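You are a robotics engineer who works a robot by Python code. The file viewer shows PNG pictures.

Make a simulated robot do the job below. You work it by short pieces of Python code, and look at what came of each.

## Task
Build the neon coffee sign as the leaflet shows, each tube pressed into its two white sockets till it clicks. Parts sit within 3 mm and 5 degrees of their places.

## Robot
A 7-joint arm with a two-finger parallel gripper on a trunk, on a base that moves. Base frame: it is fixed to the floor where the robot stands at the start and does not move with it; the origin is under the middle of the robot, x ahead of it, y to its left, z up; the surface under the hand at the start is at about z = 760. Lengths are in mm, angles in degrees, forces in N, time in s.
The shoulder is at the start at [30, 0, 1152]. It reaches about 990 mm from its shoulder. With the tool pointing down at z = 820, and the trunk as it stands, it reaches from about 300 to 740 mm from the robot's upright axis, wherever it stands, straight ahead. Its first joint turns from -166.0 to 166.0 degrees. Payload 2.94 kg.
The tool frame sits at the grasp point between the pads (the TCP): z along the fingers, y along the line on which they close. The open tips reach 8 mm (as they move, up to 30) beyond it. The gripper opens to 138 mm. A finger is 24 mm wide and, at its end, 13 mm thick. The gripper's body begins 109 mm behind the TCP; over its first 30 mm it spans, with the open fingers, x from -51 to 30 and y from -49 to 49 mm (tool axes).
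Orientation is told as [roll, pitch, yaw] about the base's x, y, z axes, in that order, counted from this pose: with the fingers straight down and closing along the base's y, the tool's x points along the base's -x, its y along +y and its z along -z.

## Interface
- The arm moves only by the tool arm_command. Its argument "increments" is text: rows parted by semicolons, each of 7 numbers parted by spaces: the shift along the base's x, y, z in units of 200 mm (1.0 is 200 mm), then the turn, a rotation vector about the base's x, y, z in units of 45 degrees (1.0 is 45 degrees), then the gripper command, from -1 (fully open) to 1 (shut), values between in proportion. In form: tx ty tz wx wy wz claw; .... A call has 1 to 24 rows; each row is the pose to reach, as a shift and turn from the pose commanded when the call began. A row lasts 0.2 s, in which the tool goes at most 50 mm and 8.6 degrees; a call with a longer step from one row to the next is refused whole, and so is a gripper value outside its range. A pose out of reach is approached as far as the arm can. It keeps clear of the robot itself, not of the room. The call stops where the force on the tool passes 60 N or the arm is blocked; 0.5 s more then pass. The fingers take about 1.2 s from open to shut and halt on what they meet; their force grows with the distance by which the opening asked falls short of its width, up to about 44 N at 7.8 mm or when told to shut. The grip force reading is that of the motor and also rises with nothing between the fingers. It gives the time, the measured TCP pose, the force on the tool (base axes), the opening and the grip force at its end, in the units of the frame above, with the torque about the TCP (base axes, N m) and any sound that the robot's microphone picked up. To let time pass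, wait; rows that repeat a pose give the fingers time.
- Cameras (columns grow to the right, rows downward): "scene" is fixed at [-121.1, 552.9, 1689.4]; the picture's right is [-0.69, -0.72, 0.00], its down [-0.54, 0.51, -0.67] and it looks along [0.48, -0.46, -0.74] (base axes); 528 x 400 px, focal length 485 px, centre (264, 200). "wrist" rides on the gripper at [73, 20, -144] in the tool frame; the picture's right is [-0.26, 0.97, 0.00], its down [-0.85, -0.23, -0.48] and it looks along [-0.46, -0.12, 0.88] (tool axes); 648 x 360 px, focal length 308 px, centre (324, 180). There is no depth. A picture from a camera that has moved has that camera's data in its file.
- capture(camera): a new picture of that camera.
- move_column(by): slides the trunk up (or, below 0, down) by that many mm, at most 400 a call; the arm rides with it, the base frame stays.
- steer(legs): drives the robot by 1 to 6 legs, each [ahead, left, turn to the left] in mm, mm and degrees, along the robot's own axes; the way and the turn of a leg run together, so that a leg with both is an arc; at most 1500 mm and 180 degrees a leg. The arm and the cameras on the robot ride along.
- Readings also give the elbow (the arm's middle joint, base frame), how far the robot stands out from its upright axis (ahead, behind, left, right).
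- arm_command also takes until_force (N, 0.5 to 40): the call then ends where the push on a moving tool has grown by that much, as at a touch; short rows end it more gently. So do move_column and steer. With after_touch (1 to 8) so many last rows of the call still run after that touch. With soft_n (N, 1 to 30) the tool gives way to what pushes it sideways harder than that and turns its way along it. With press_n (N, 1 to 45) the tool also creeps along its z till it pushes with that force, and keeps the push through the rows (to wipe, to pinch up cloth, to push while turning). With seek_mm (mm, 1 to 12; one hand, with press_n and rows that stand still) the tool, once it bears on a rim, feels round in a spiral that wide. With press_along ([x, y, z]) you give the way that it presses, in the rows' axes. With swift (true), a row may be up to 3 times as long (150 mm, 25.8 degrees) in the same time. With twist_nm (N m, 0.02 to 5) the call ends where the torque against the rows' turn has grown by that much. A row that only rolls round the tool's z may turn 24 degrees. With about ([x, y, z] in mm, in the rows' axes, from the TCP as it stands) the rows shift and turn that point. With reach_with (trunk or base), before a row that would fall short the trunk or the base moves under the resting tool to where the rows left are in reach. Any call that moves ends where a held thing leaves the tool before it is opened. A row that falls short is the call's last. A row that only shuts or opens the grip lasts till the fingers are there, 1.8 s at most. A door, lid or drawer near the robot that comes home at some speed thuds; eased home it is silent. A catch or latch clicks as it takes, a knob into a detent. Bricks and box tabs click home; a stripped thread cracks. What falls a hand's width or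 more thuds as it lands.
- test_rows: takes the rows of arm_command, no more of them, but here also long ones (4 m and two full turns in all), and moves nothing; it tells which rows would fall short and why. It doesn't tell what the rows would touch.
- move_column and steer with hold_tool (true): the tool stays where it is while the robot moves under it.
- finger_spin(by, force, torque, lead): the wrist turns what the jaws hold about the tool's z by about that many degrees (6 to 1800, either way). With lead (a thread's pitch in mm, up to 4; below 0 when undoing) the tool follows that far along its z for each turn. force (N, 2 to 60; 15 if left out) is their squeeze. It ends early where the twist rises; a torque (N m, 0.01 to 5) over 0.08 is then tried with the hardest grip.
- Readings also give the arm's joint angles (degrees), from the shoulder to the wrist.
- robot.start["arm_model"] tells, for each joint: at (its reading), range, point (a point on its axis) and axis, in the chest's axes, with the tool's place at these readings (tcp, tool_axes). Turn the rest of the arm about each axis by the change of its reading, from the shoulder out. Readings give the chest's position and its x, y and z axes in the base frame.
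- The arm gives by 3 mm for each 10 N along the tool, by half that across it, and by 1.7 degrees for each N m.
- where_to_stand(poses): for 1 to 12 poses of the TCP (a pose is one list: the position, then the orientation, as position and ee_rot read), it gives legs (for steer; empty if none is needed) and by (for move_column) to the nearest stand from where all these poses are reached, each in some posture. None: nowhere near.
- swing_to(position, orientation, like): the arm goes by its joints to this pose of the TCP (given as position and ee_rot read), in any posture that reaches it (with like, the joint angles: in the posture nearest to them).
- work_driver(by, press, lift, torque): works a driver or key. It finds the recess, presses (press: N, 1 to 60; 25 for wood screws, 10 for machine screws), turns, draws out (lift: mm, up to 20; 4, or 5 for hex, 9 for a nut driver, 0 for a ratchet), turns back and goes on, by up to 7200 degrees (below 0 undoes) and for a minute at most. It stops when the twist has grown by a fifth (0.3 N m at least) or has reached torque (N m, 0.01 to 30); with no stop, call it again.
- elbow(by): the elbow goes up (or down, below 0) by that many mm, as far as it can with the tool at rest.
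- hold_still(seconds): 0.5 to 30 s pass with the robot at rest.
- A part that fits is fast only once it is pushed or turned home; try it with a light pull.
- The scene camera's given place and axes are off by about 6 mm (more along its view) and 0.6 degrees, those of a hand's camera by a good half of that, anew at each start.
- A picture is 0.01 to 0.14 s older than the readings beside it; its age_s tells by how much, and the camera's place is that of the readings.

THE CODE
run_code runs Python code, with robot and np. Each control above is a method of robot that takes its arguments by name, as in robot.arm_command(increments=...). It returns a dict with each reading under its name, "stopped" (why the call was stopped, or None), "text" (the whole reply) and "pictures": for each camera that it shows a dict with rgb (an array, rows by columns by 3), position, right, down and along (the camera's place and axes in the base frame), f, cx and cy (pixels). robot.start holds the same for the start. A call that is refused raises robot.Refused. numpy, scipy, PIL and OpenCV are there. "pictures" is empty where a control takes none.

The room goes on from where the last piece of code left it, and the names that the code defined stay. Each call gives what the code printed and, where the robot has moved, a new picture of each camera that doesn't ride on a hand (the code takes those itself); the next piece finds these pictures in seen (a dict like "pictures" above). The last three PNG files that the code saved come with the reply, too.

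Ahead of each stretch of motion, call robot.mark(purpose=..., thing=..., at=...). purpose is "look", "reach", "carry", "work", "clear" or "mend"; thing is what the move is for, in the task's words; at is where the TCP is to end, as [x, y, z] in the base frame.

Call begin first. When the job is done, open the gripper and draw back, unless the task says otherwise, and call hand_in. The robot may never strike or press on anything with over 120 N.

Request:
begin()

```text
The code runs in /workdir/runs/start0.
time_s: 0.0
position: [144.4, -427.5, 1032.6]
ee_rot: [0.0, 0.1, -0.1]
force: [-0.9, 0.5, 0.1]
wrist_torque: [-0.01, -0.02, -0.01]
finger_gap: 137.9
gripper_force: 0.0
joint angles: [78.9, 17.6, 4.6, 109.1, -1.7, 53.4, -73.4]
elbow: [60.6, -136.0, 1487.5]
trunk travel left (down, up): [-372.0, 81.0]
robot x, y, heading: [-3.2, -0.8, -0.1]
stands out: [283.0, 283.0, 283.0, 520.0]
chest position: [0.3, -0.0, 1151.1]
chest axes: [[1.0, 0.0, 0.0], [0.0, 1.0, 0.0], [0.0, 0.0, 1.0]]
at 0 s; pictures: scene
```

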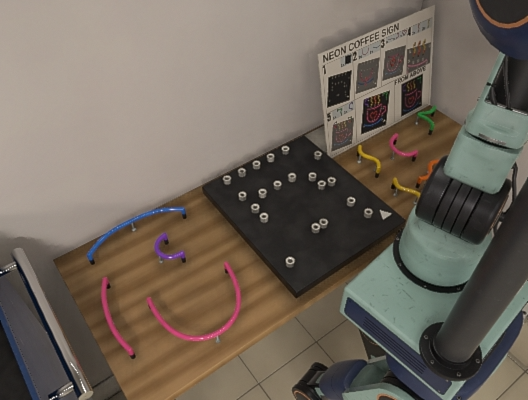

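```python
from PIL import Image
import cv2
print(robot.start.keys())
print(robot.start['arm_model'])
s=robot.capture(camera='scene'); w=robot.capture(camera='wrist')
print(s['text']); print(w['text'])
S0=s['pictures']['scene']; W0=w['pictures']['wrist']
for p in (S0,W0): print({k:v for k,v in p.items() if k!='rgb'})
def save(p,name,sc=2,box=None):
    im=Image.fromarray(np.asarray(p['rgb'] if isinstance(p,dict) else p).astype(np.uint8))
    if box: im=im.crop(box)
    im=im.resize((int(im.width*sc),int(im.height*sc)),Image.LANCZOS); im.save(name)
save(S0,'s.png',3); save(W0,'w.png',2); save(S0,'l.png',7,(305,0,450,165))
```

```text
dict_keys(['stopped', 'text', 'time_s', 'position', 'ee_rot', 'force', 'wrist_torque', 'finger_gap', 'gripper_force', 'joint angles', 'elbow', 'trunk travel left (down, up)', 'robot x, y, heading', 'stands out', 'chest position', 'chest axes', 'pictures', 'arm_model'])
{'at': [78.92, 17.57, 4.64, 109.11, -1.74, 53.39, -73.45], 'range': [[-164.0, 164.0], [-84.0, 118.0], [-147.0, 147.0], [2.0, 147.0], [-164.0, 164.0], [-115.0, 115.0], [-172.0, 172.0]], 'point': [[30.0, 0.0, -140.0], [30.0, 0.0, 0.0], [36.3, -32.0, 103.0], [59.9, -138.0, 332.9], [90.3, -244.0, 293.6], [144.7, -427.2, 151.6], [144.7, -427.2, 81.6]], 'axis': [[0.0, 0.0, -1.0], [0.9814, 0.1922, 0.0], [0.058, -0.2963, 0.9533], [0.9633, 0.2673, 0.0244], [0.2287, -0.7695, -0.5964], [0.9586, 0.2849, 0.0], [0.0, 0.0, -1.0]], 'slides': [False, False, False, False, False, False, False], 'tcp': [144.7, -427.2, -120.4], 'tool_axes': [[-1.0, 0.0, 0.0], [0.0, 1.0, 0.0], [0.0, 0.0, -1.0]]}
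taken
taken
{'position': array([-121.1,  552.9, 1689.4]), 'right': array([-0.6903, -0.7235,  0.    ]), 'down': array([-0.538 ,  0.5133, -0.6686]), 'along': array([ 0.4837, -0.4616, -0.7436]), 'f': 484.7, 'cx': 264.0, 'cy': 200.0, 'age_s': 0.099}
{'position': array([  72. , -406.6, 1175. ]), 'right': array([2.623e-01, 9.650e-01, 2.000e-04]), 'down': array([ 0.8491, -0.2309,  0.4752]), 'along': array([ 0.4586, -0.1245, -0.8799]), 'f': 307.5, 'cx': 324.0, 'cy': 180.0, 'age_s': 0.115}
at 0 s; pictures: s.png, w.png, l.png
```

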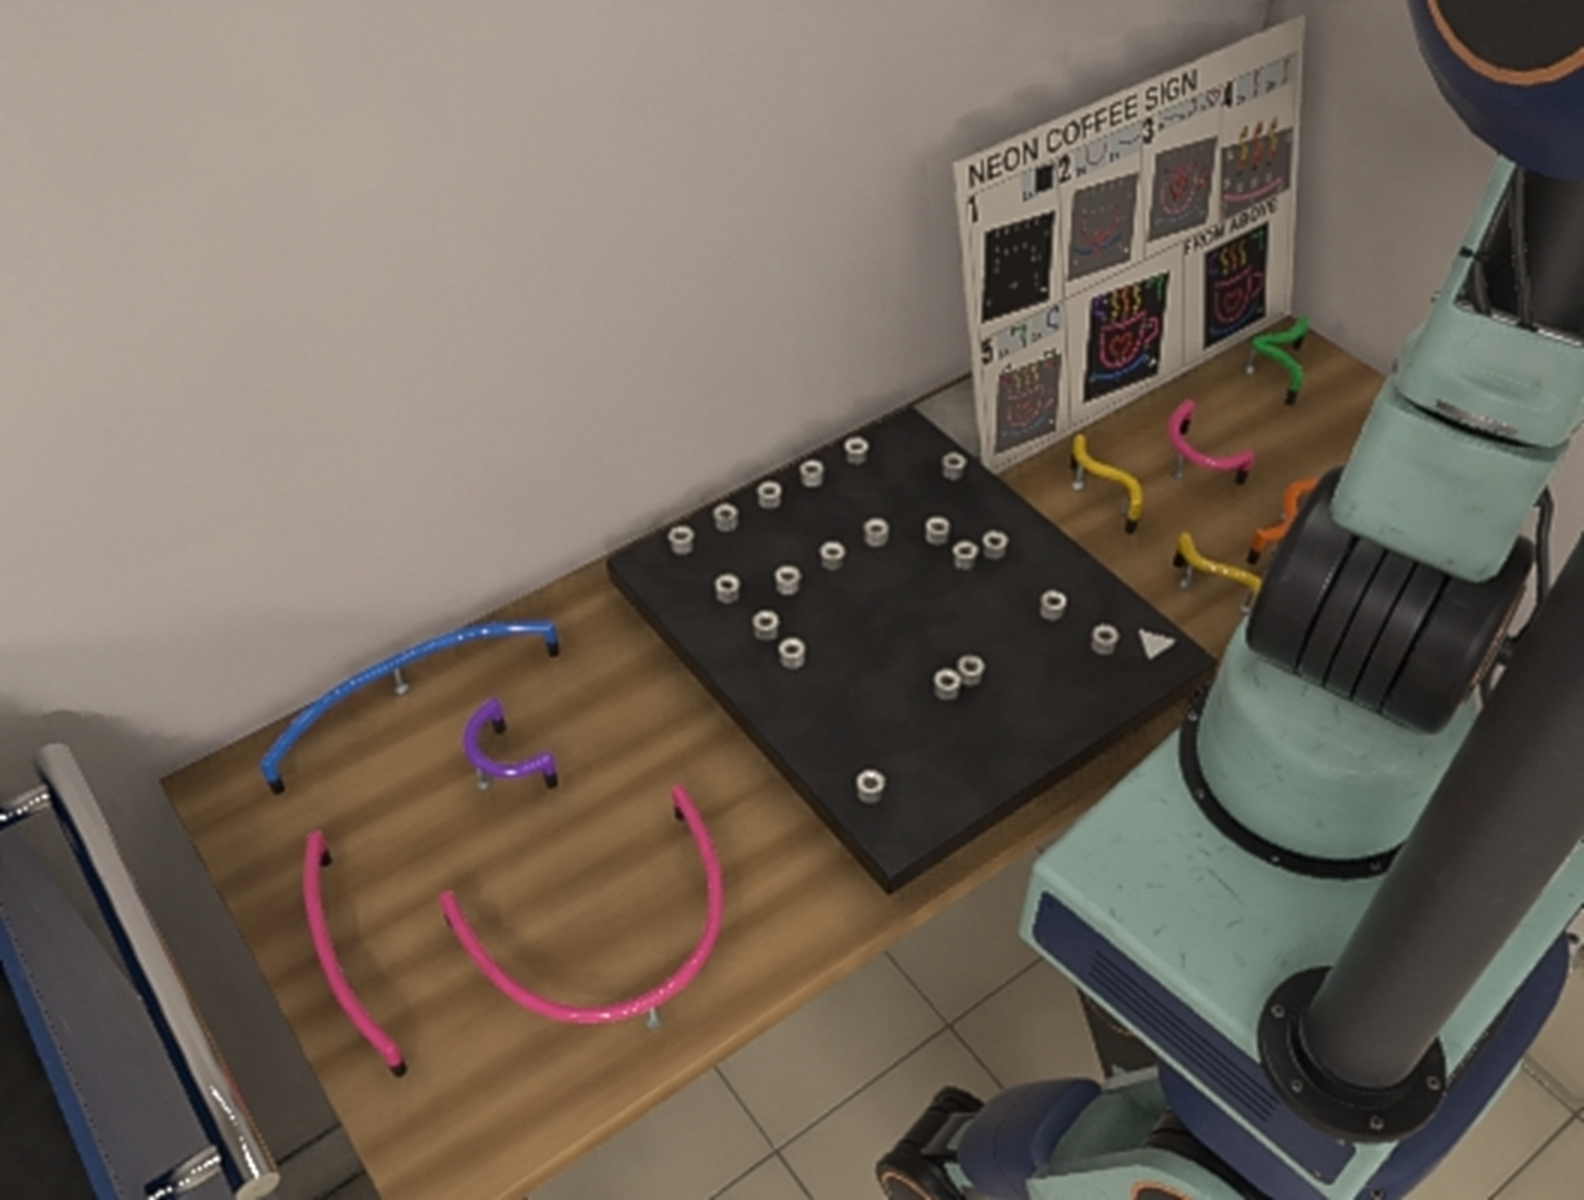

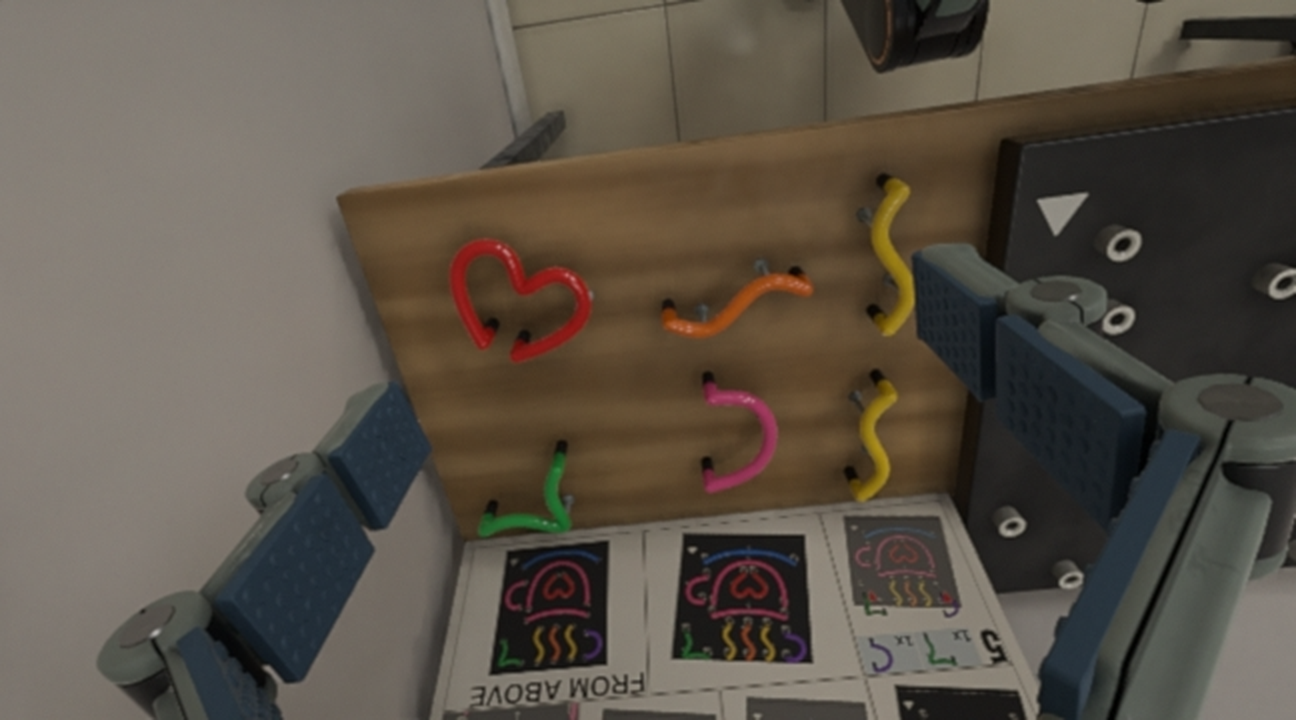

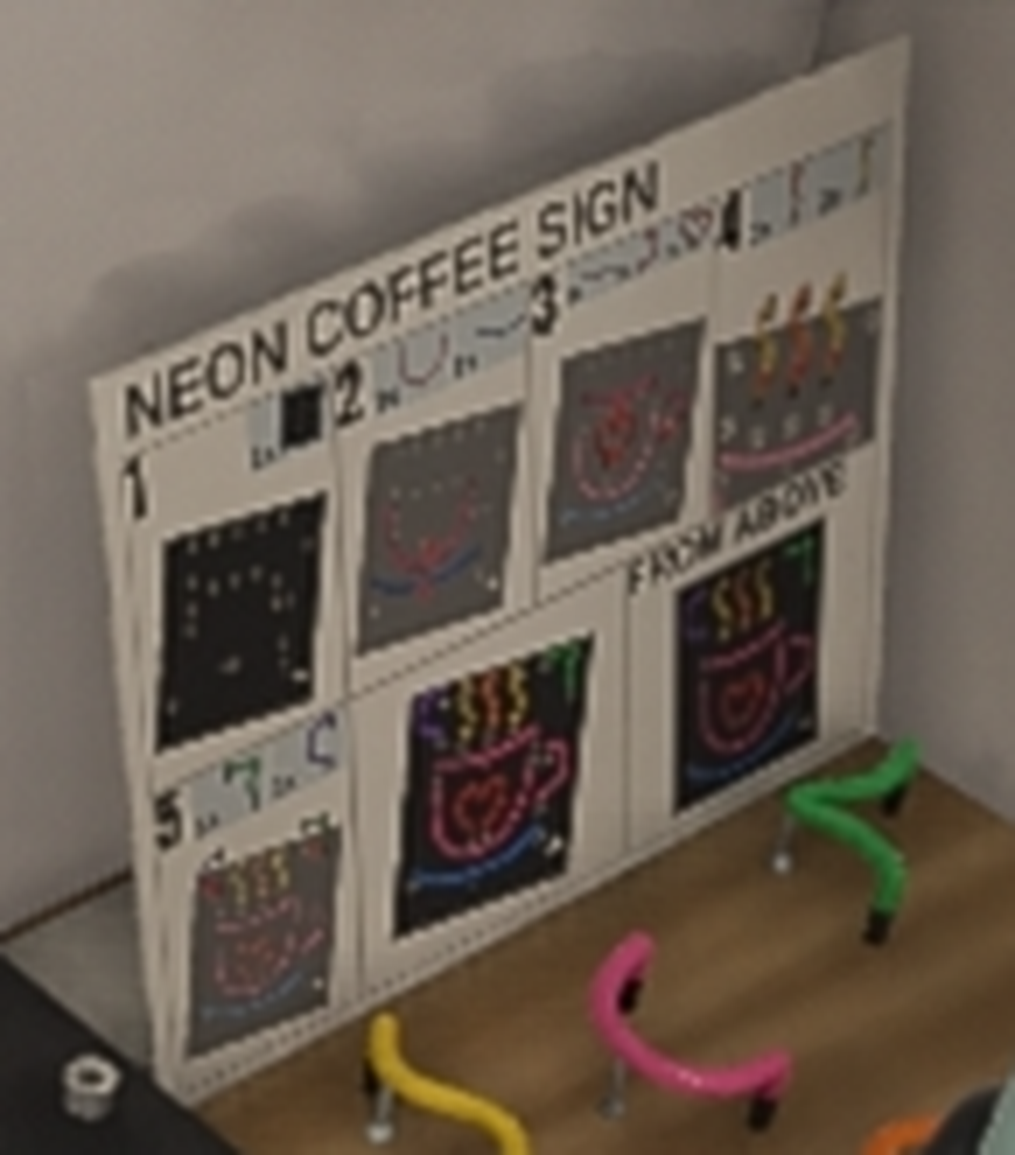

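```python
def avg(cam,n=8):
    ps=[robot.capture(camera=cam)['pictures'][cam] for i in range(n)]
    p=dict(ps[-1]); p['rgb']=np.mean([np.asarray(q['rgb'],float) for q in ps],0); return p
S0=avg('scene'); W0=avg('wrist')
im=Image.fromarray(W0['rgb'].astype(np.uint8)).crop((210,240,530,360)).rotate(180); im.resize((1600,600),Image.LANCZOS).save('l.png')
save(W0,'w.png',5,(210,70,490,280))
save(S0,'s.png',7,(195,125,415,305))
def ray(p,u,v):
    d=np.array(p['along'])+np.array(p['right'])*(u-p['cx'])/p['f']+np.array(p['down'])*(v-p['cy'])/p['f']
    return np.array(p['position'],float),d/np.linalg.norm(d)
def onz(p,u,v,z):
    o,d=ray(p,u,v); return o+d*(z-o[2])/d[2]
def proj(p,X):
    X=np.asarray(X,float)-p['position']; z=X@p['along']
    return np.stack([p['cx']+p['f']*(X@p['right'])/z,p['cy']+p['f']*(X@p['down'])/z],-1)
def tri(obs):
    A=np.zeros((3,3));b=np.zeros(3)
    for p,u,v in obs:
        o,d=ray(p,u,v);M=np.eye(3)-np.outer(d,d);A+=M;b+=M@o
    X=np.linalg.solve(A,b)
    return X,[np.round(proj(p,X)-[u,v],1) for p,u,v in obs]
np.set_printoptions(precision=2,suppress=True,linewidth=150)
for n,a,b in [('sock saucer R',(1105,636),(1124,244)),('sock handle low',(1053,601),(1118,319)),('green foot',(1291,401),(561,445)),('pink foot',(1241,481),(707,376)),('yel',(1130,530),(877,374)),('board corner',(1216,660),(1020,143)),('sock green',(954,461),(1012,523))]:
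    print(n,tri([(S0,a[0]/3,a[1]/3),(W0,b[0]/2,b[1]/2)]))
```

```text
sock saucer R (array([ 258.61, -152.99,  804.24]), [array([-1.1, -1.5]), array([-0.6, -3.7])])
sock handle low (array([ 311.38, -152.32,  804.58]), [array([-1. , -1.6]), array([-0.5, -3.5])])
green foot (array([ 335.28, -550.84,  769.78]), [array([-0.6, -1.3]), array([-0.1, -2.6])])
pink foot (array([ 305.13, -423.89,  766.5 ]), [array([-0.8, -1.3]), array([-0.4, -2.9])])
yel (array([ 336.89, -298.81,  766.68]), [array([-0.9, -1.5]), array([-0.4, -3.1])])
board corner (array([ 185.8 , -208.06,  789.31]), [array([-0.9, -0.9]), array([-0.4, -2.6])])
sock green (array([ 478.19, -218.23,  805.88]), [array([-0.3, -1.1]), array([-0.2, -2. ])])
at 0 s; pictures: l.png, w.png, s.png
```

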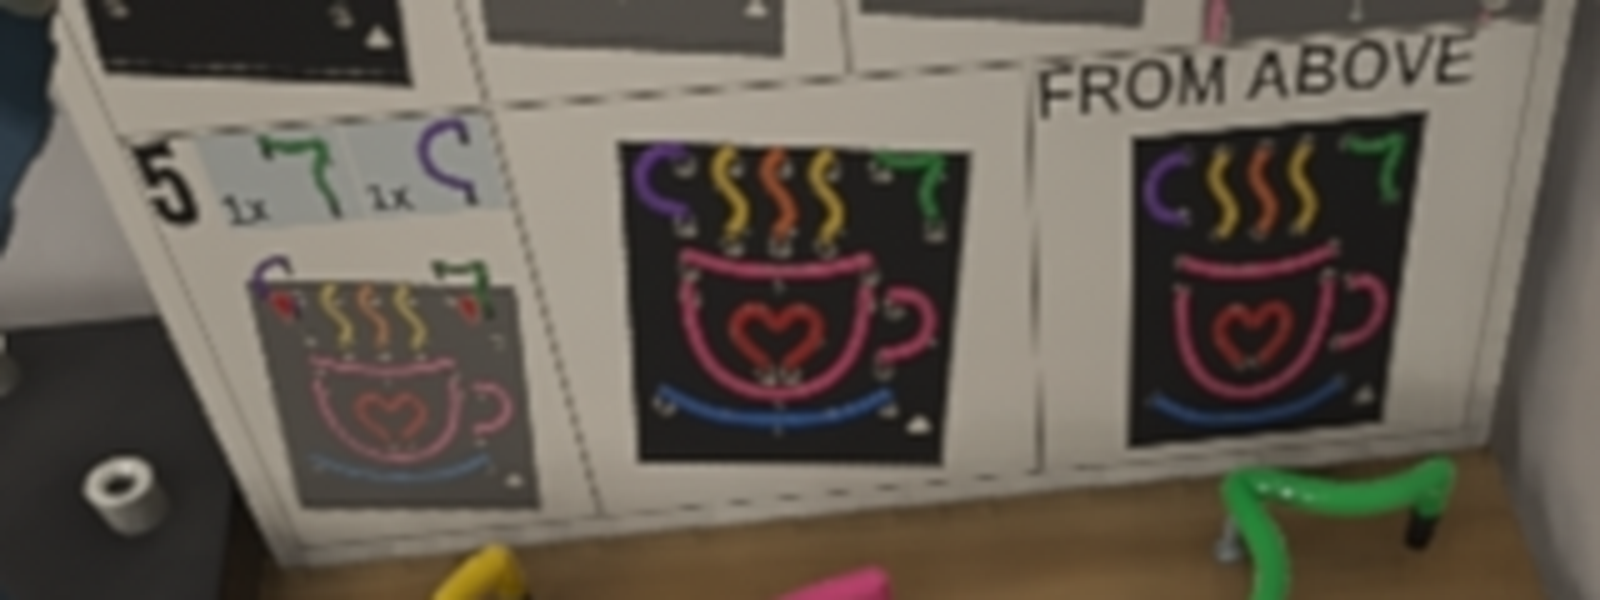

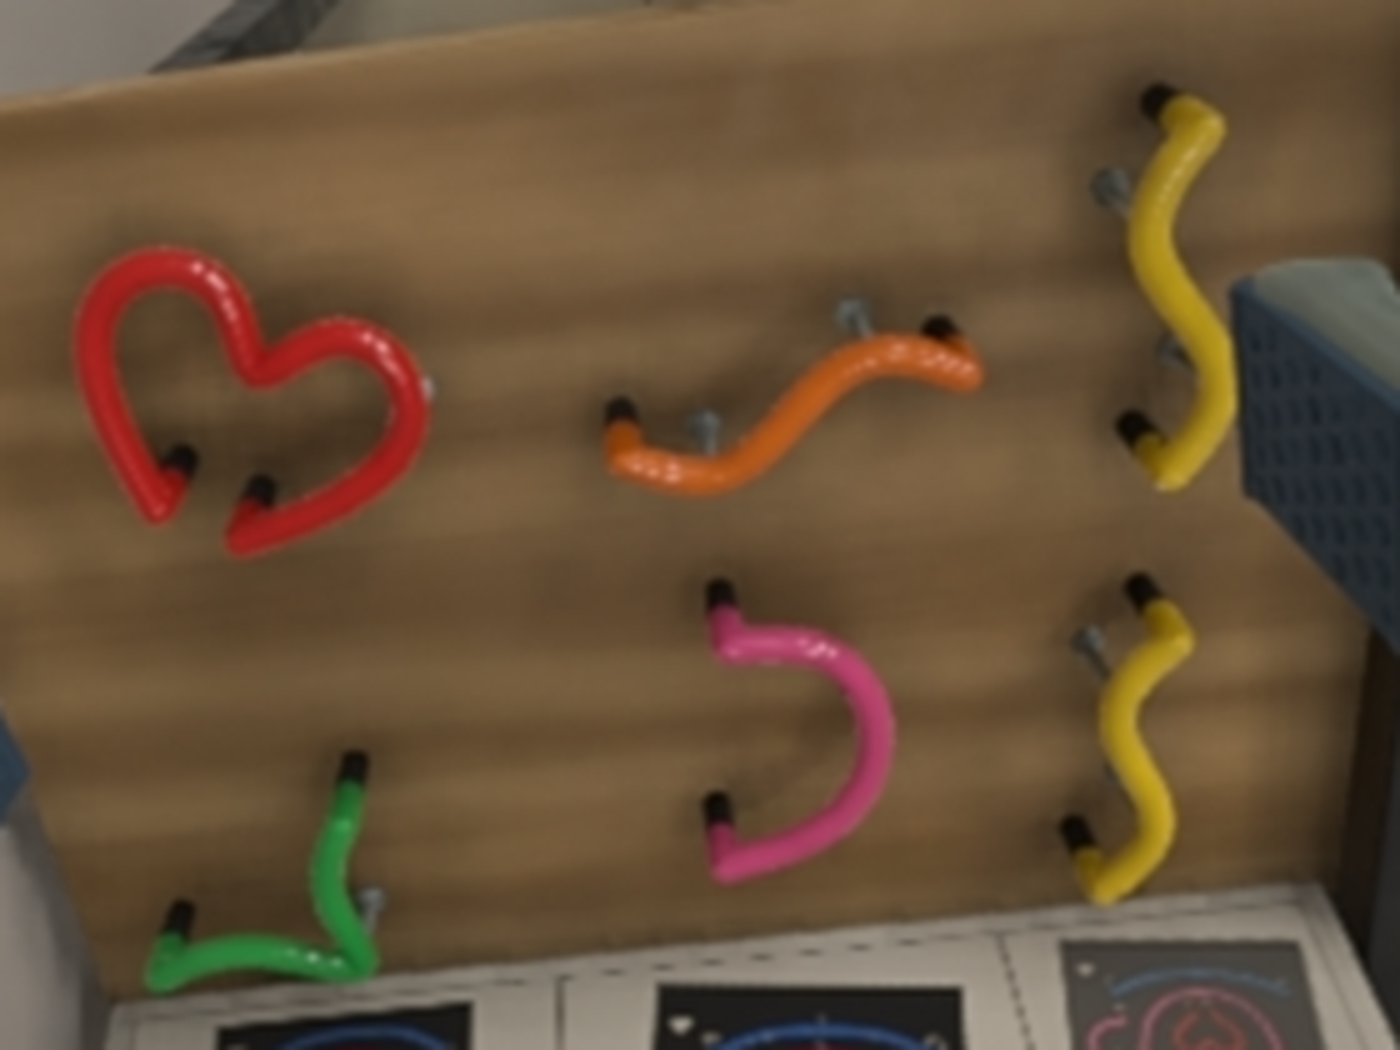

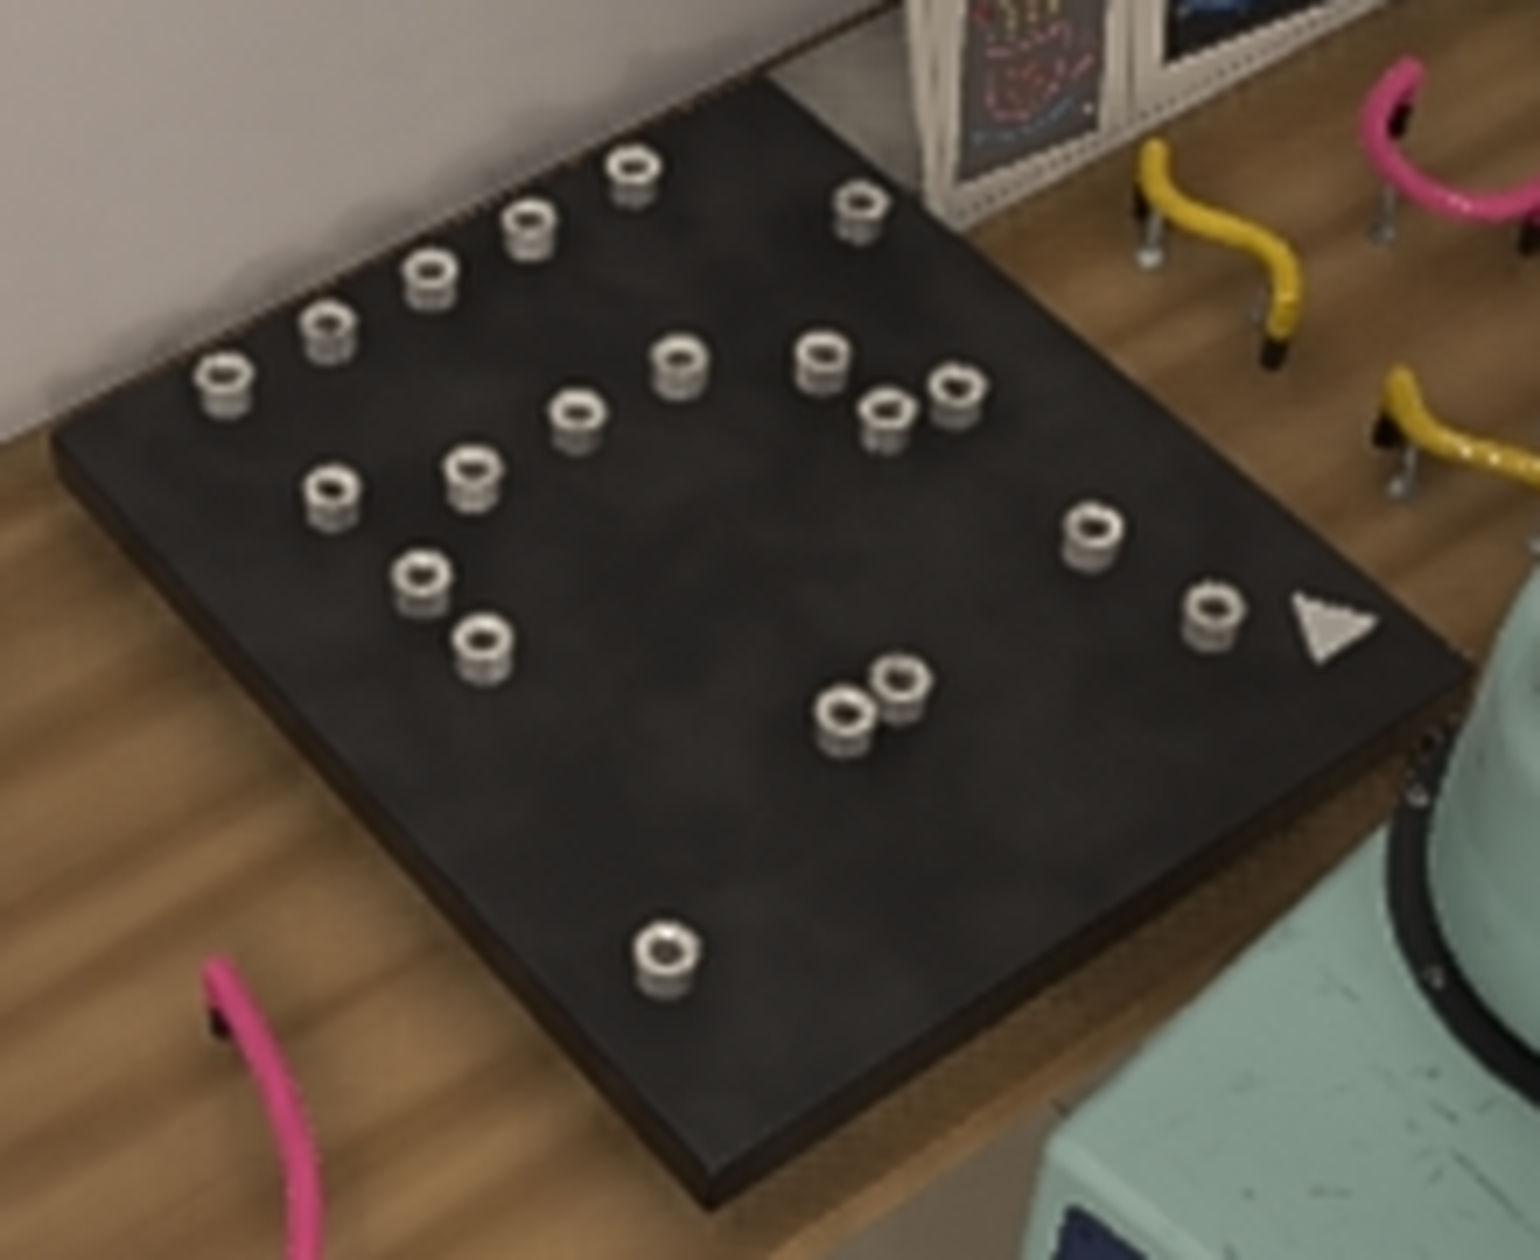

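```python
names=['purT','y1T','orT','y2T','grT','grB','purB','y1B','orB','y2B','rimR','cupR','hanT','rimL','cupL','hanB','sauR','heaR','heaL','sauL']
px7=[(224,376),(327,323),(430,271),(529,220),(632,166),(860,202),(331,488),(472,469),(577,412),(679,358),(823,354),(887,410),(957,387),(421,574),(482,640),(1093,528),(1213,607),(900,680),(846,712),(666,950)]
sockpx={n:np.array([195+u/7,125+v/7]) for n,(u,v) in zip(names,px7)}
for n in names: print(n,onz(S0,*sockpx[n],797))
def ortho(p,z,xr,yr,res=1.0):
    xs=np.arange(xr[1],xr[0],-res); ys=np.arange(yr[1],yr[0],-res)
    X,Y=np.meshgrid(xs,ys,indexing='ij'); P=np.stack([X,Y,np.full_like(X,z)],-1)
    uv=proj(p,P).astype(np.float32)-0.5
    return cv2.remap(np.asarray(p['rgb'],np.float32),uv[...,0],uv[...,1],cv2.INTER_CUBIC).clip(0,255).astype(np.uint8)
def grid(im,xr,yr,res,step=100):
    im=im.copy()
    for x in range(int(np.ceil(xr[0]/step))*step,int(xr[1]),step):
        r=int((xr[1]-x)/res); ov=im.copy(); cv2.line(ov,(0,r),(im.shape[1],r),(0,255,255),1); im=cv2.addWeighted(im,.7,ov,.3,0); cv2.putText(im,str(x),(2,r-2),0,.45,(0,255,255))
    for y in range(int(np.ceil(yr[0]/step))*step,int(yr[1]),step):
        c=int((yr[1]-y)/res); ov=im.copy(); cv2.line(ov,(c,0),(c,im.shape[0]),(0,255,255),1); im=cv2.addWeighted(im,.7,ov,.3,0); cv2.putText(im,str(y),(c+2,12),0,.45,(0,255,255))
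    return im
xr=(50,750);yr=(-750,750)
Image.fromarray(grid(ortho(S0,760,xr,yr),xr,yr,1)).save('o1.png')
Image.fromarray(grid(ortho(S0,797,xr,yr),xr,yr,1)).save('o2.png')
Image.fromarray(grid(ortho(W0,760,(50,600),(-750,0),.6),(50,600),(-750,0),.6)).save('o3.png')
```

```text
purT [578.61  17.   797.  ]
y1T [573.08 -28.97 797.  ]
orT [566.98 -75.95 797.  ]
y2T [ 561.36 -122.83  797.  ]
grT [ 555.72 -173.49  797.  ]
grB [ 480.28 -222.57  797.  ]
purB [509.73  25.94 797.  ]
y1B [481.68 -16.88 797.  ]
orB [475.82 -64.12 797.  ]
y2B [ 469.45 -110.93  797.  ]
rimR [ 434.07 -151.03  797.  ]
cupR [ 398.47 -146.66  797.  ]
hanT [ 388.56 -174.01  797.  ]
rimL [457.69  30.48 797.  ]
cupL [421.22  35.82 797.  ]
hanB [ 309.54 -156.07  797.  ]
sauR [ 257.32 -157.56  797.  ]
heaR [310.36 -54.69 797.  ]
heaL [313.63 -31.07 797.  ]
sauL [287.78  82.27 797.  ]
at 0 s; pictures: o1.png, o2.png, o3.png
```

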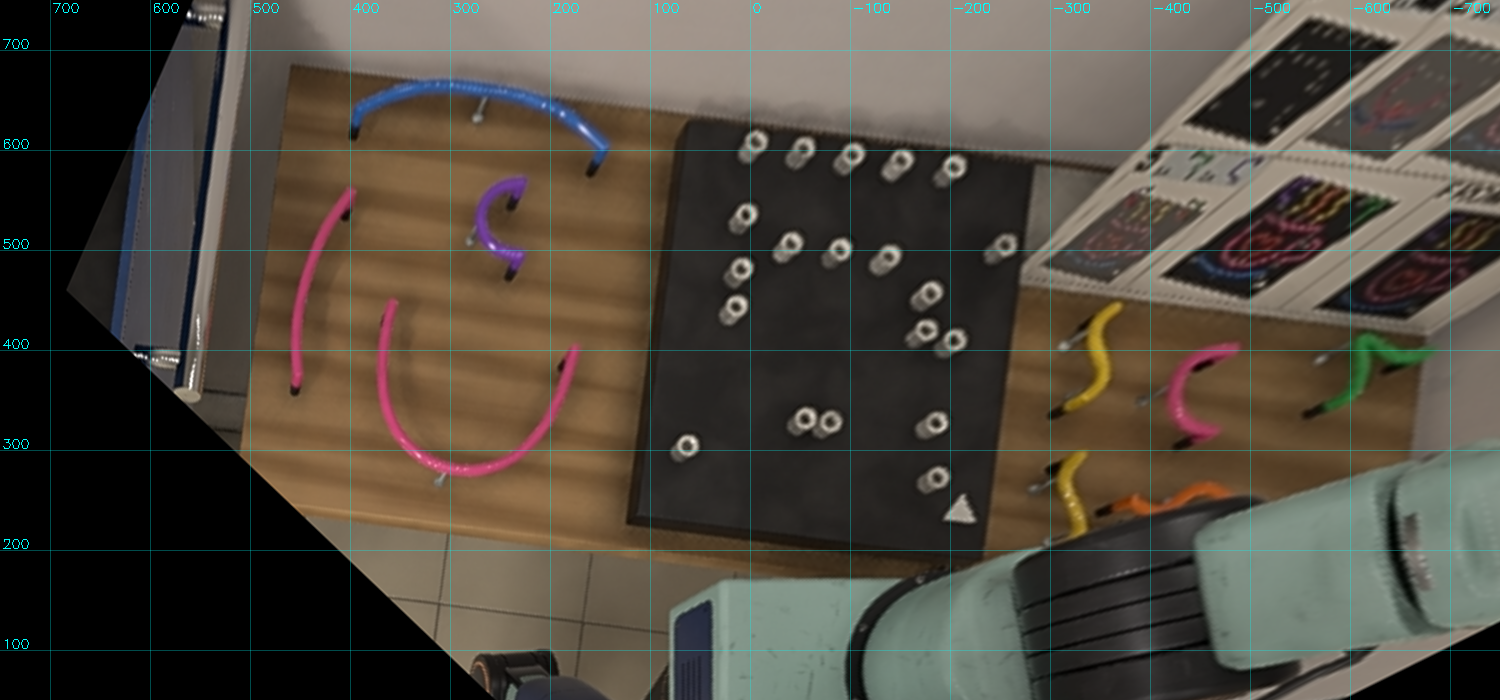

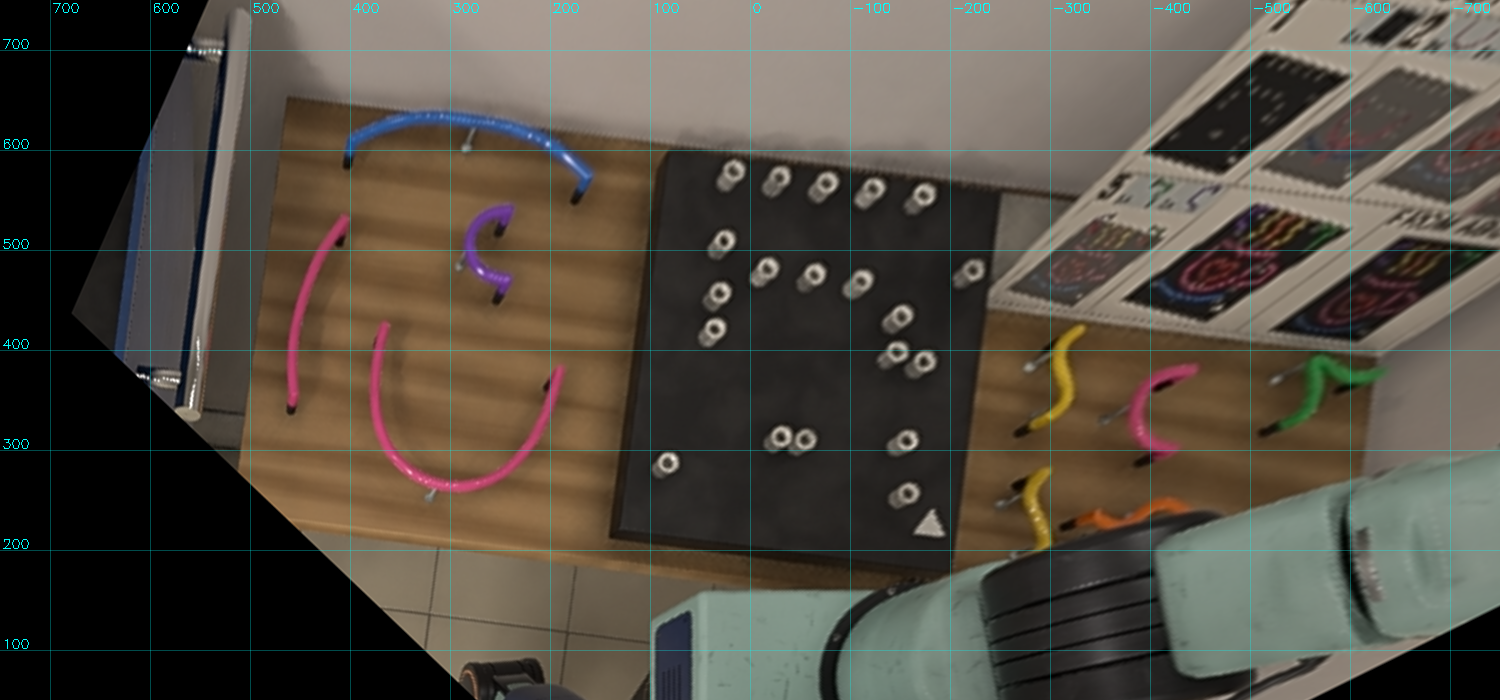

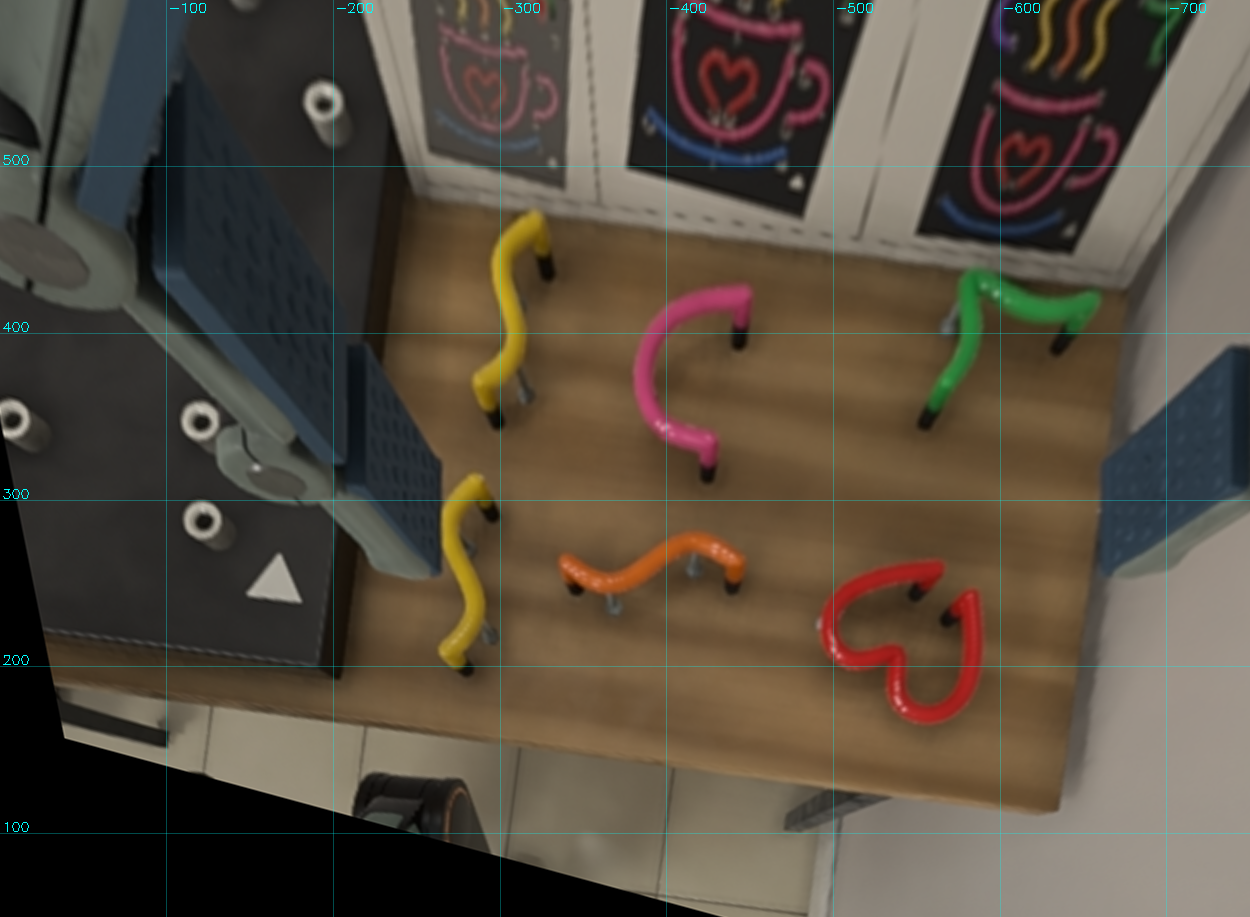

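```python
save(W0,'w.png',6,(200,0,330,110)); save(S0,'s.png',8,(390,0,480,130))
a=onz(W0,507/2,0,0); b=onz(W0,528/2,120/2,0); print('baseboard foot',a,b)
# corner
o,d=ray(S0,1272/3,5/3); 
n=np.cross(b-a,[0,0,1]); n/=np.linalg.norm(n); t=((a-o)@n)/(d@n); print('corner',o+t*d, n)
print('leaflet bottom',onz(W0,948/2,493/2,760),onz(W0,465/2,541/2,760))
for z in (1040,1060,1080): print(z,onz(S0,953/3,163/3,z),onz(S0,1305/3,15/3,z))
print(onz(W0,664/2,10/2,0),onz(W0,678/2,135/2,0),onz(W0,826/2,10/2,0),onz(W0,826/2,115/2,0))
for P in ([[265,295,800,0,0,80],[268,-37,820,0,0,83],[635,275,800,0,0,80],[235,-33,820,0,0,-97]],
          [[265,295,900,0,0,80],[268,-37,900,0,0,83],[235,-33,900,0,0,-97],[440,450,800,0,0,-15]],
          [[348,-390,800,0,0,0],[200,-535,800,0,0,0],[400,-580,800,0,0,0],[575,20,820,0,0,0],[310,-40,820,0,0,0]]):
    print(robot.where_to_stand(poses=P)['text'])
```

```text
baseboard foot [ -28.01 -620.25    0.  ] [ 155.89 -652.2     0.  ]
corner [ 544.16 -719.64 1032.46] [-0.17 -0.99  0.  ]
leaflet bottom [ 483.34 -248.35  760.  ] [ 425.51 -675.53  760.  ]
1040 [ 559.76 -279.96 1040.  ] [ 503.66 -710.49 1040.  ]
1060 [ 538.79 -254.31 1060.  ] [ 484.42 -671.58 1060.  ]
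1080 [ 517.82 -228.66 1080.  ] [ 465.18 -632.67 1080.  ]
[  53.81 -373.9     0.  ] [ 251.25 -398.74    0.  ] [ 124.39 -114.24    0.  ] [ 287.69 -135.38    0.  ]
legs: [[150.0, 75.0, 0.0]]
by: -300.0
legs: [[0.0, 150.0, 0.0]]
by: 0.0
legs: [[0.0, -150.0, 0.0]]
by: 0.0
at 0 s; pictures: scene, w.png, s.png
```

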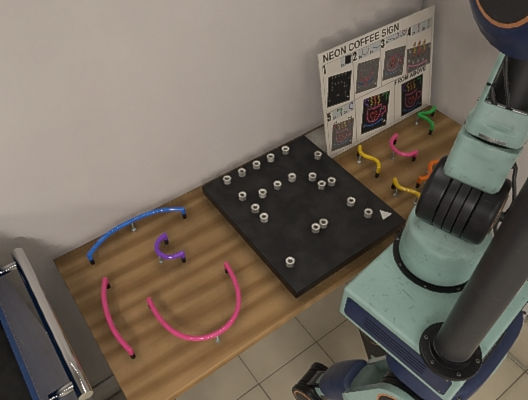

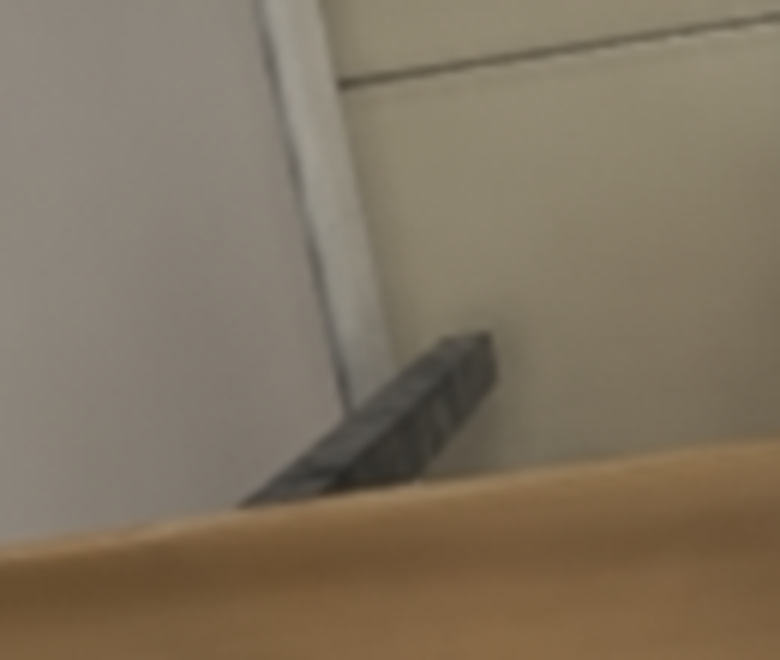

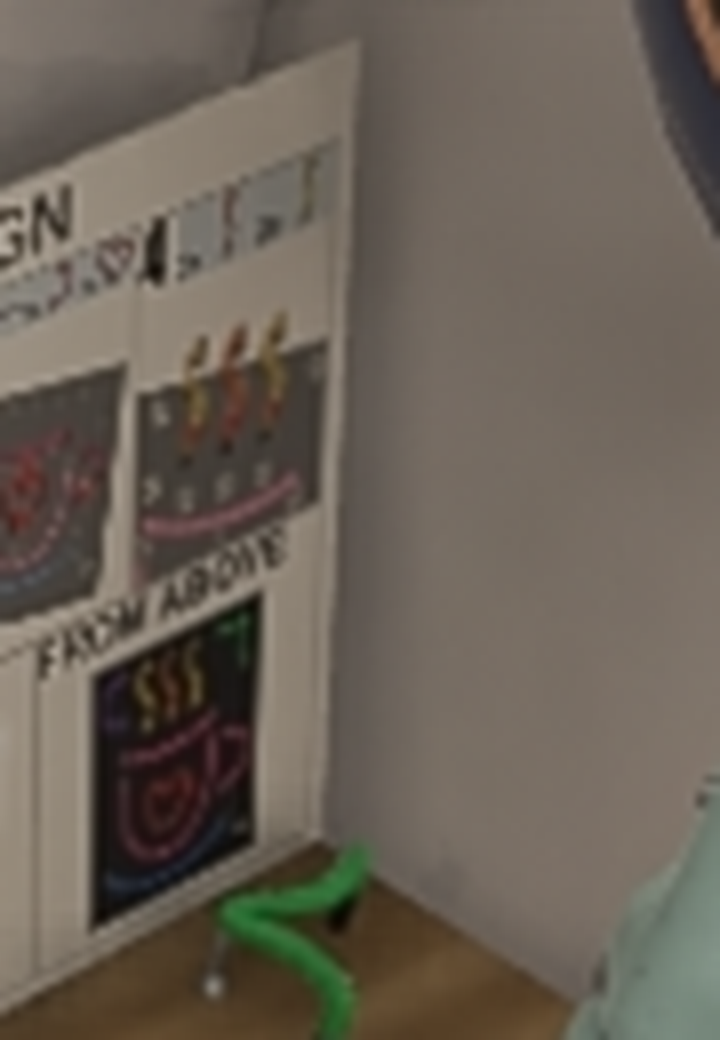

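```python
from scipy.spatial.transform import Rotation as Rot, Slerp
from scipy.optimize import least_squares
R0=np.diag([-1.,1,-1])
def Rrpy(r): return Rot.from_euler('xyz',r,degrees=True).as_matrix()@R0
def rpy(R): return Rot.from_matrix(R@R0).as_euler('xyz',degrees=True)
def Rz(a): return Rot.from_euler('z',a,degrees=True).as_matrix()
def Rx(a): return Rot.from_euler('x',a,degrees=True).as_matrix()
def Ry(a): return Rot.from_euler('y',a,degrees=True).as_matrix()
last=robot.start
def cur(): return np.array(last['position'],float),Rrpy(last['ee_rot'])
def rowtxt(poses,base=None):
    p0,Rr=cur() if base is None else base
    out=[]
    for p,R,g in poses:
        w=Rot.from_matrix(R@Rr.T).as_rotvec(degrees=True)/45
        out.append(' '.join('%.5f'%x for x in [*((np.array(p)-p0)/200),*w,g]))
    return '; '.join(out)
def test(poses): 
    r=robot.test_rows(increments=rowtxt(poses)); return r['text']
print(robot.capture(camera='wrist').keys())
for x in (300,280,268,250):
    print(x,test([([300,-250,1000],Rrpy([0,0,20]),0),([340,-37,950],Rrpy([0,0,83]),0),([x,-37,860],Rrpy([0,0,83]),0),([x,-37,815],Rrpy([0,0,83]),0)]))
print(test([([280,-250,1010],Rrpy([0,0,0]),0),([320,-60,990],Rrpy([0,0,0]),0),([330,150,950],Rrpy([0,0,0]),0),([370,380,800],Rrpy([0,0,-10]),0)]))
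p,R=cur(); print(R.T@(W0['position']-p), R.T@W0['right'],R.T@W0['down'],R.T@W0['along'])
save(S0,'s.png',8,(75,195,255,365))
```

```text
dict_keys(['stopped', 'text', 'taken', 'pictures'])
300 every row is in reach
280 would fall short: row 3, 4 (row 3: joint 4 at its end (1 is at the shoulder); short by 23.0 mm and 0.0 degrees; the last pose is in reach with the trunk moved by 50.0 mm; with reach_with the robot looks for a place from which the rows are in reach)
268 would fall short: row 3, 4 (row 3: joint 4 at its end (1 is at the shoulder); short by 38.0 mm and 0.0 degrees; the last pose is in reach with the trunk moved by 50.0 mm; with reach_with the robot looks for a place from which the rows are in reach)
250 would fall short: row 3, 4 (row 3: joint 4 at its end (1 is at the shoulder); short by 59.0 mm and 0.0 degrees; the last pose is in reach with the trunk moved by -250.0 mm; with reach_with the robot looks for a place from which the rows are in reach)
every row is in reach
[  72.68   20.77 -142.27] [-0.26  0.97 -0.  ] [-0.85 -0.23 -0.48] [-0.46 -0.12  0.88]
at 0 s; pictures: scene, s.png
```

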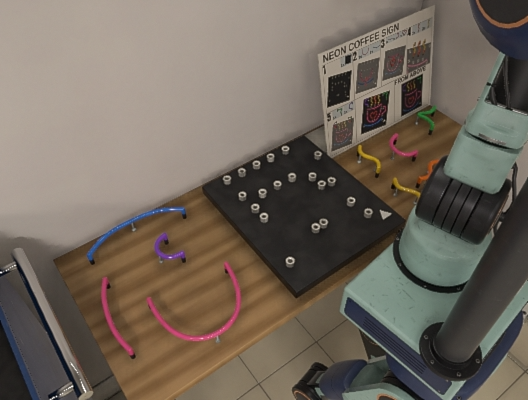

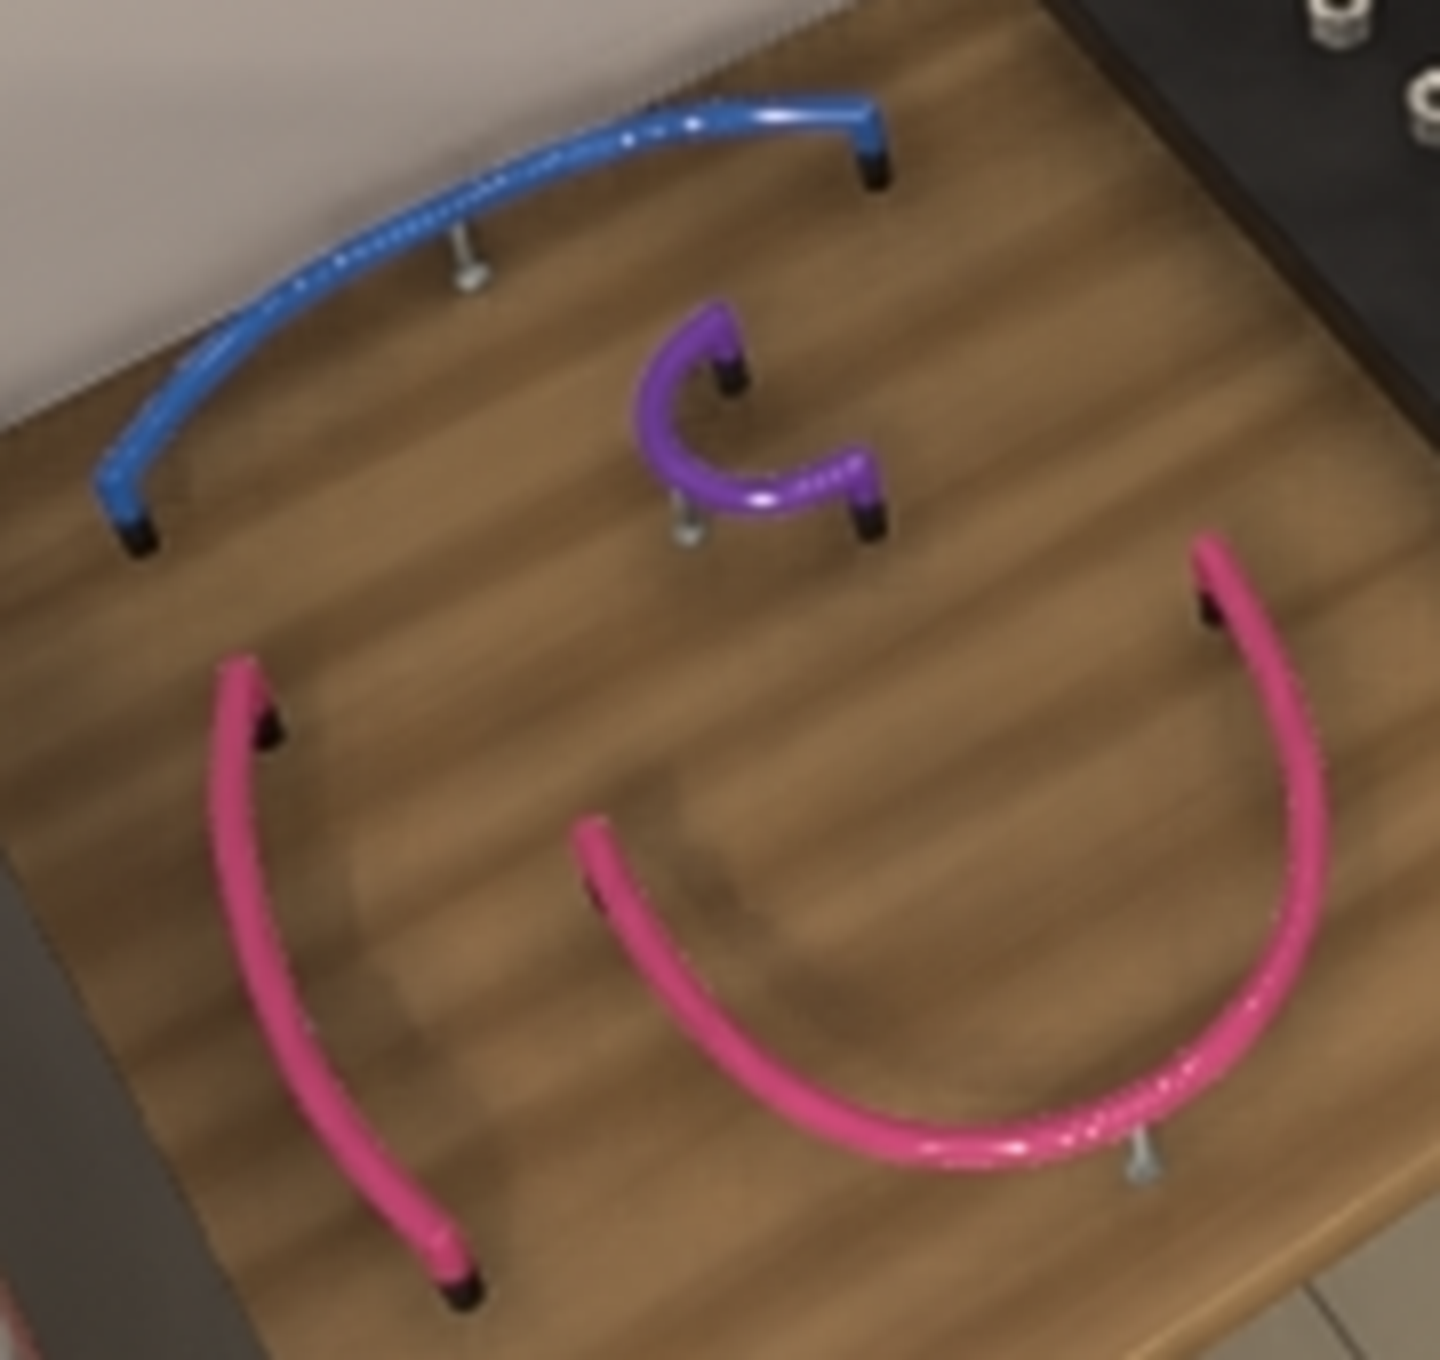

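```python
from scipy.interpolate import CubicSpline, PchipInterpolator
from scipy.spatial.transform import RotationSpline
def gv(gap): return float(np.clip(1-2*gap/138,-1,1))
G=-1.0
def brief(r):
    print('t',r['time_s'],'pos',r['position'],'rot',r['ee_rot'],'F',r['force'],'T',r['wrist_torque'],'gap',r['finger_gap'],'gf',r['gripper_force'],'stop',r['stopped'])
    ex={k:v for k,v in r.items() if k not in robot.start}
    print('  q',r['joint angles'],'base',r['robot x, y, heading'],ex)
def send(poses,base=None,**kw):
    global last,G
    r=robot.arm_command(increments=rowtxt(poses,base),**kw); last=r; G=poses[-1][2]; brief(r); return r
def plan(wps,step=42,astep=7.8,nmin=2):
    p0,Rr=cur(); P=[p0]+[np.array(w[0],float) for w in wps]; Rs=[Rr]+[w[1] for w in wps]; gs=[G]+[w[2] for w in wps]
    c=[0]
    for i in range(1,len(P)):
        c.append(c[-1]+max(np.linalg.norm(P[i]-P[i-1])/step,np.degrees(Rot.from_matrix(Rs[i]@Rs[i-1].T).magnitude())/astep,1e-3))
    c=np.array(c); fp=PchipInterpolator(c,np.array(P)); fr=Slerp(c,Rot.from_matrix(Rs))
    s=np.linspace(0,c[-1],600); pp=fp(s); rr=fr(s)
    ds=np.maximum(np.linalg.norm(np.diff(pp,axis=0),axis=1)/step,np.degrees((rr[1:]*rr[:-1].inv()).magnitude())/astep)+1e-9
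    L=np.r_[0,np.cumsum(ds)]
    n=max(nmin,int(np.ceil(L[-1]+1.0)))
    wv=np.ones(n); wv[0]=.5; wv[-1]=.5
    ss=np.clip(np.interp(np.cumsum(wv)/wv.sum()*L[-1],L,s),0,c[-1])
    return [(fp(x),fr(x).as_matrix(),float(np.interp(x,c,gs))) for x in ss]
def go(wps,step=42,astep=7.8,check=True,**kw):
    rows=plan(wps,step,astep)
    if check:
        sub=rows if len(rows)<=24 else [rows[i] for i in np.linspace(0,len(rows)-1,24).astype(int)]
        t=test(sub)
        if 'every row' not in t: print('NOT MOVED',t); raise RuntimeError(t)
    while rows:
        r=send(rows[:24],**kw); rows=rows[24:]
        if r['stopped']: break
    return r
V={}
def shot(name,n=6):
    p=avg('wrist',n); p['tcp'],p['R']=cur(); p['gap']=last['finger_gap']; V[name]=p; return p
W0['tcp'],W0['R']=cur(); V['start']=W0
robot.mark(purpose='reach',thing='pink cup tube',at=[265,295,798])
last=robot.steer(legs=[[-65,0,0]]); print(last['text'])
shot('back')
r=go([([215,-310,1020],Rrpy([0,0,10]),-1),([300,-150,990],Rrpy([0,0,25]),-1)])
print(r['pictures'].keys())
save(shot('A'),'w.png',2); save(V['back'],'w0.png',2)
```

```text
time_s: 1.2
position: [79.8, -426.2, 1031.3]
ee_rot: [0.0, 0.1, -0.1]
force: [0.4, 0.9, -0.9]
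wrist_torque: [0.0, -0.04, -0.01]
finger_gap: 137.9
gripper_force: 0.1
joint angles: [78.9, 17.6, 4.6, 109.1, -1.7, 53.4, -73.4]
elbow: [-6.4, -140.2, 1484.9]
trunk travel left (down, up): [-372.0, 81.0]
robot x, y, heading: [-63.9, 4.2, 0.1]
stands out: [283.0, 283.0, 283.0, 520.0]
chest position: [-64.7, -0.0, 1152.9]
chest axes: [[1.0, 0.0, 0.0002], [0.0, 1.0, 0.0], [-0.0002, 0.0, 1.0]]
t 3.8 pos [298.2, -151.3, 989.7] rot [0.0, 0.1, 25.0] F [0.3, -0.9, -0.3] T [0.01, 0.02, 0.03] gap 137.9 gf 0.1 stop None
  q [43.8, 12.4, 21.3, 126.0, -6.6, 42.7, -43.1] base [-64.3, 4.2, 0.1] {"joints allow a turn about the tool's z of": [230.0, -180.0]}
dict_keys([])
at 4 s; pictures: scene, w.png, w0.png
```

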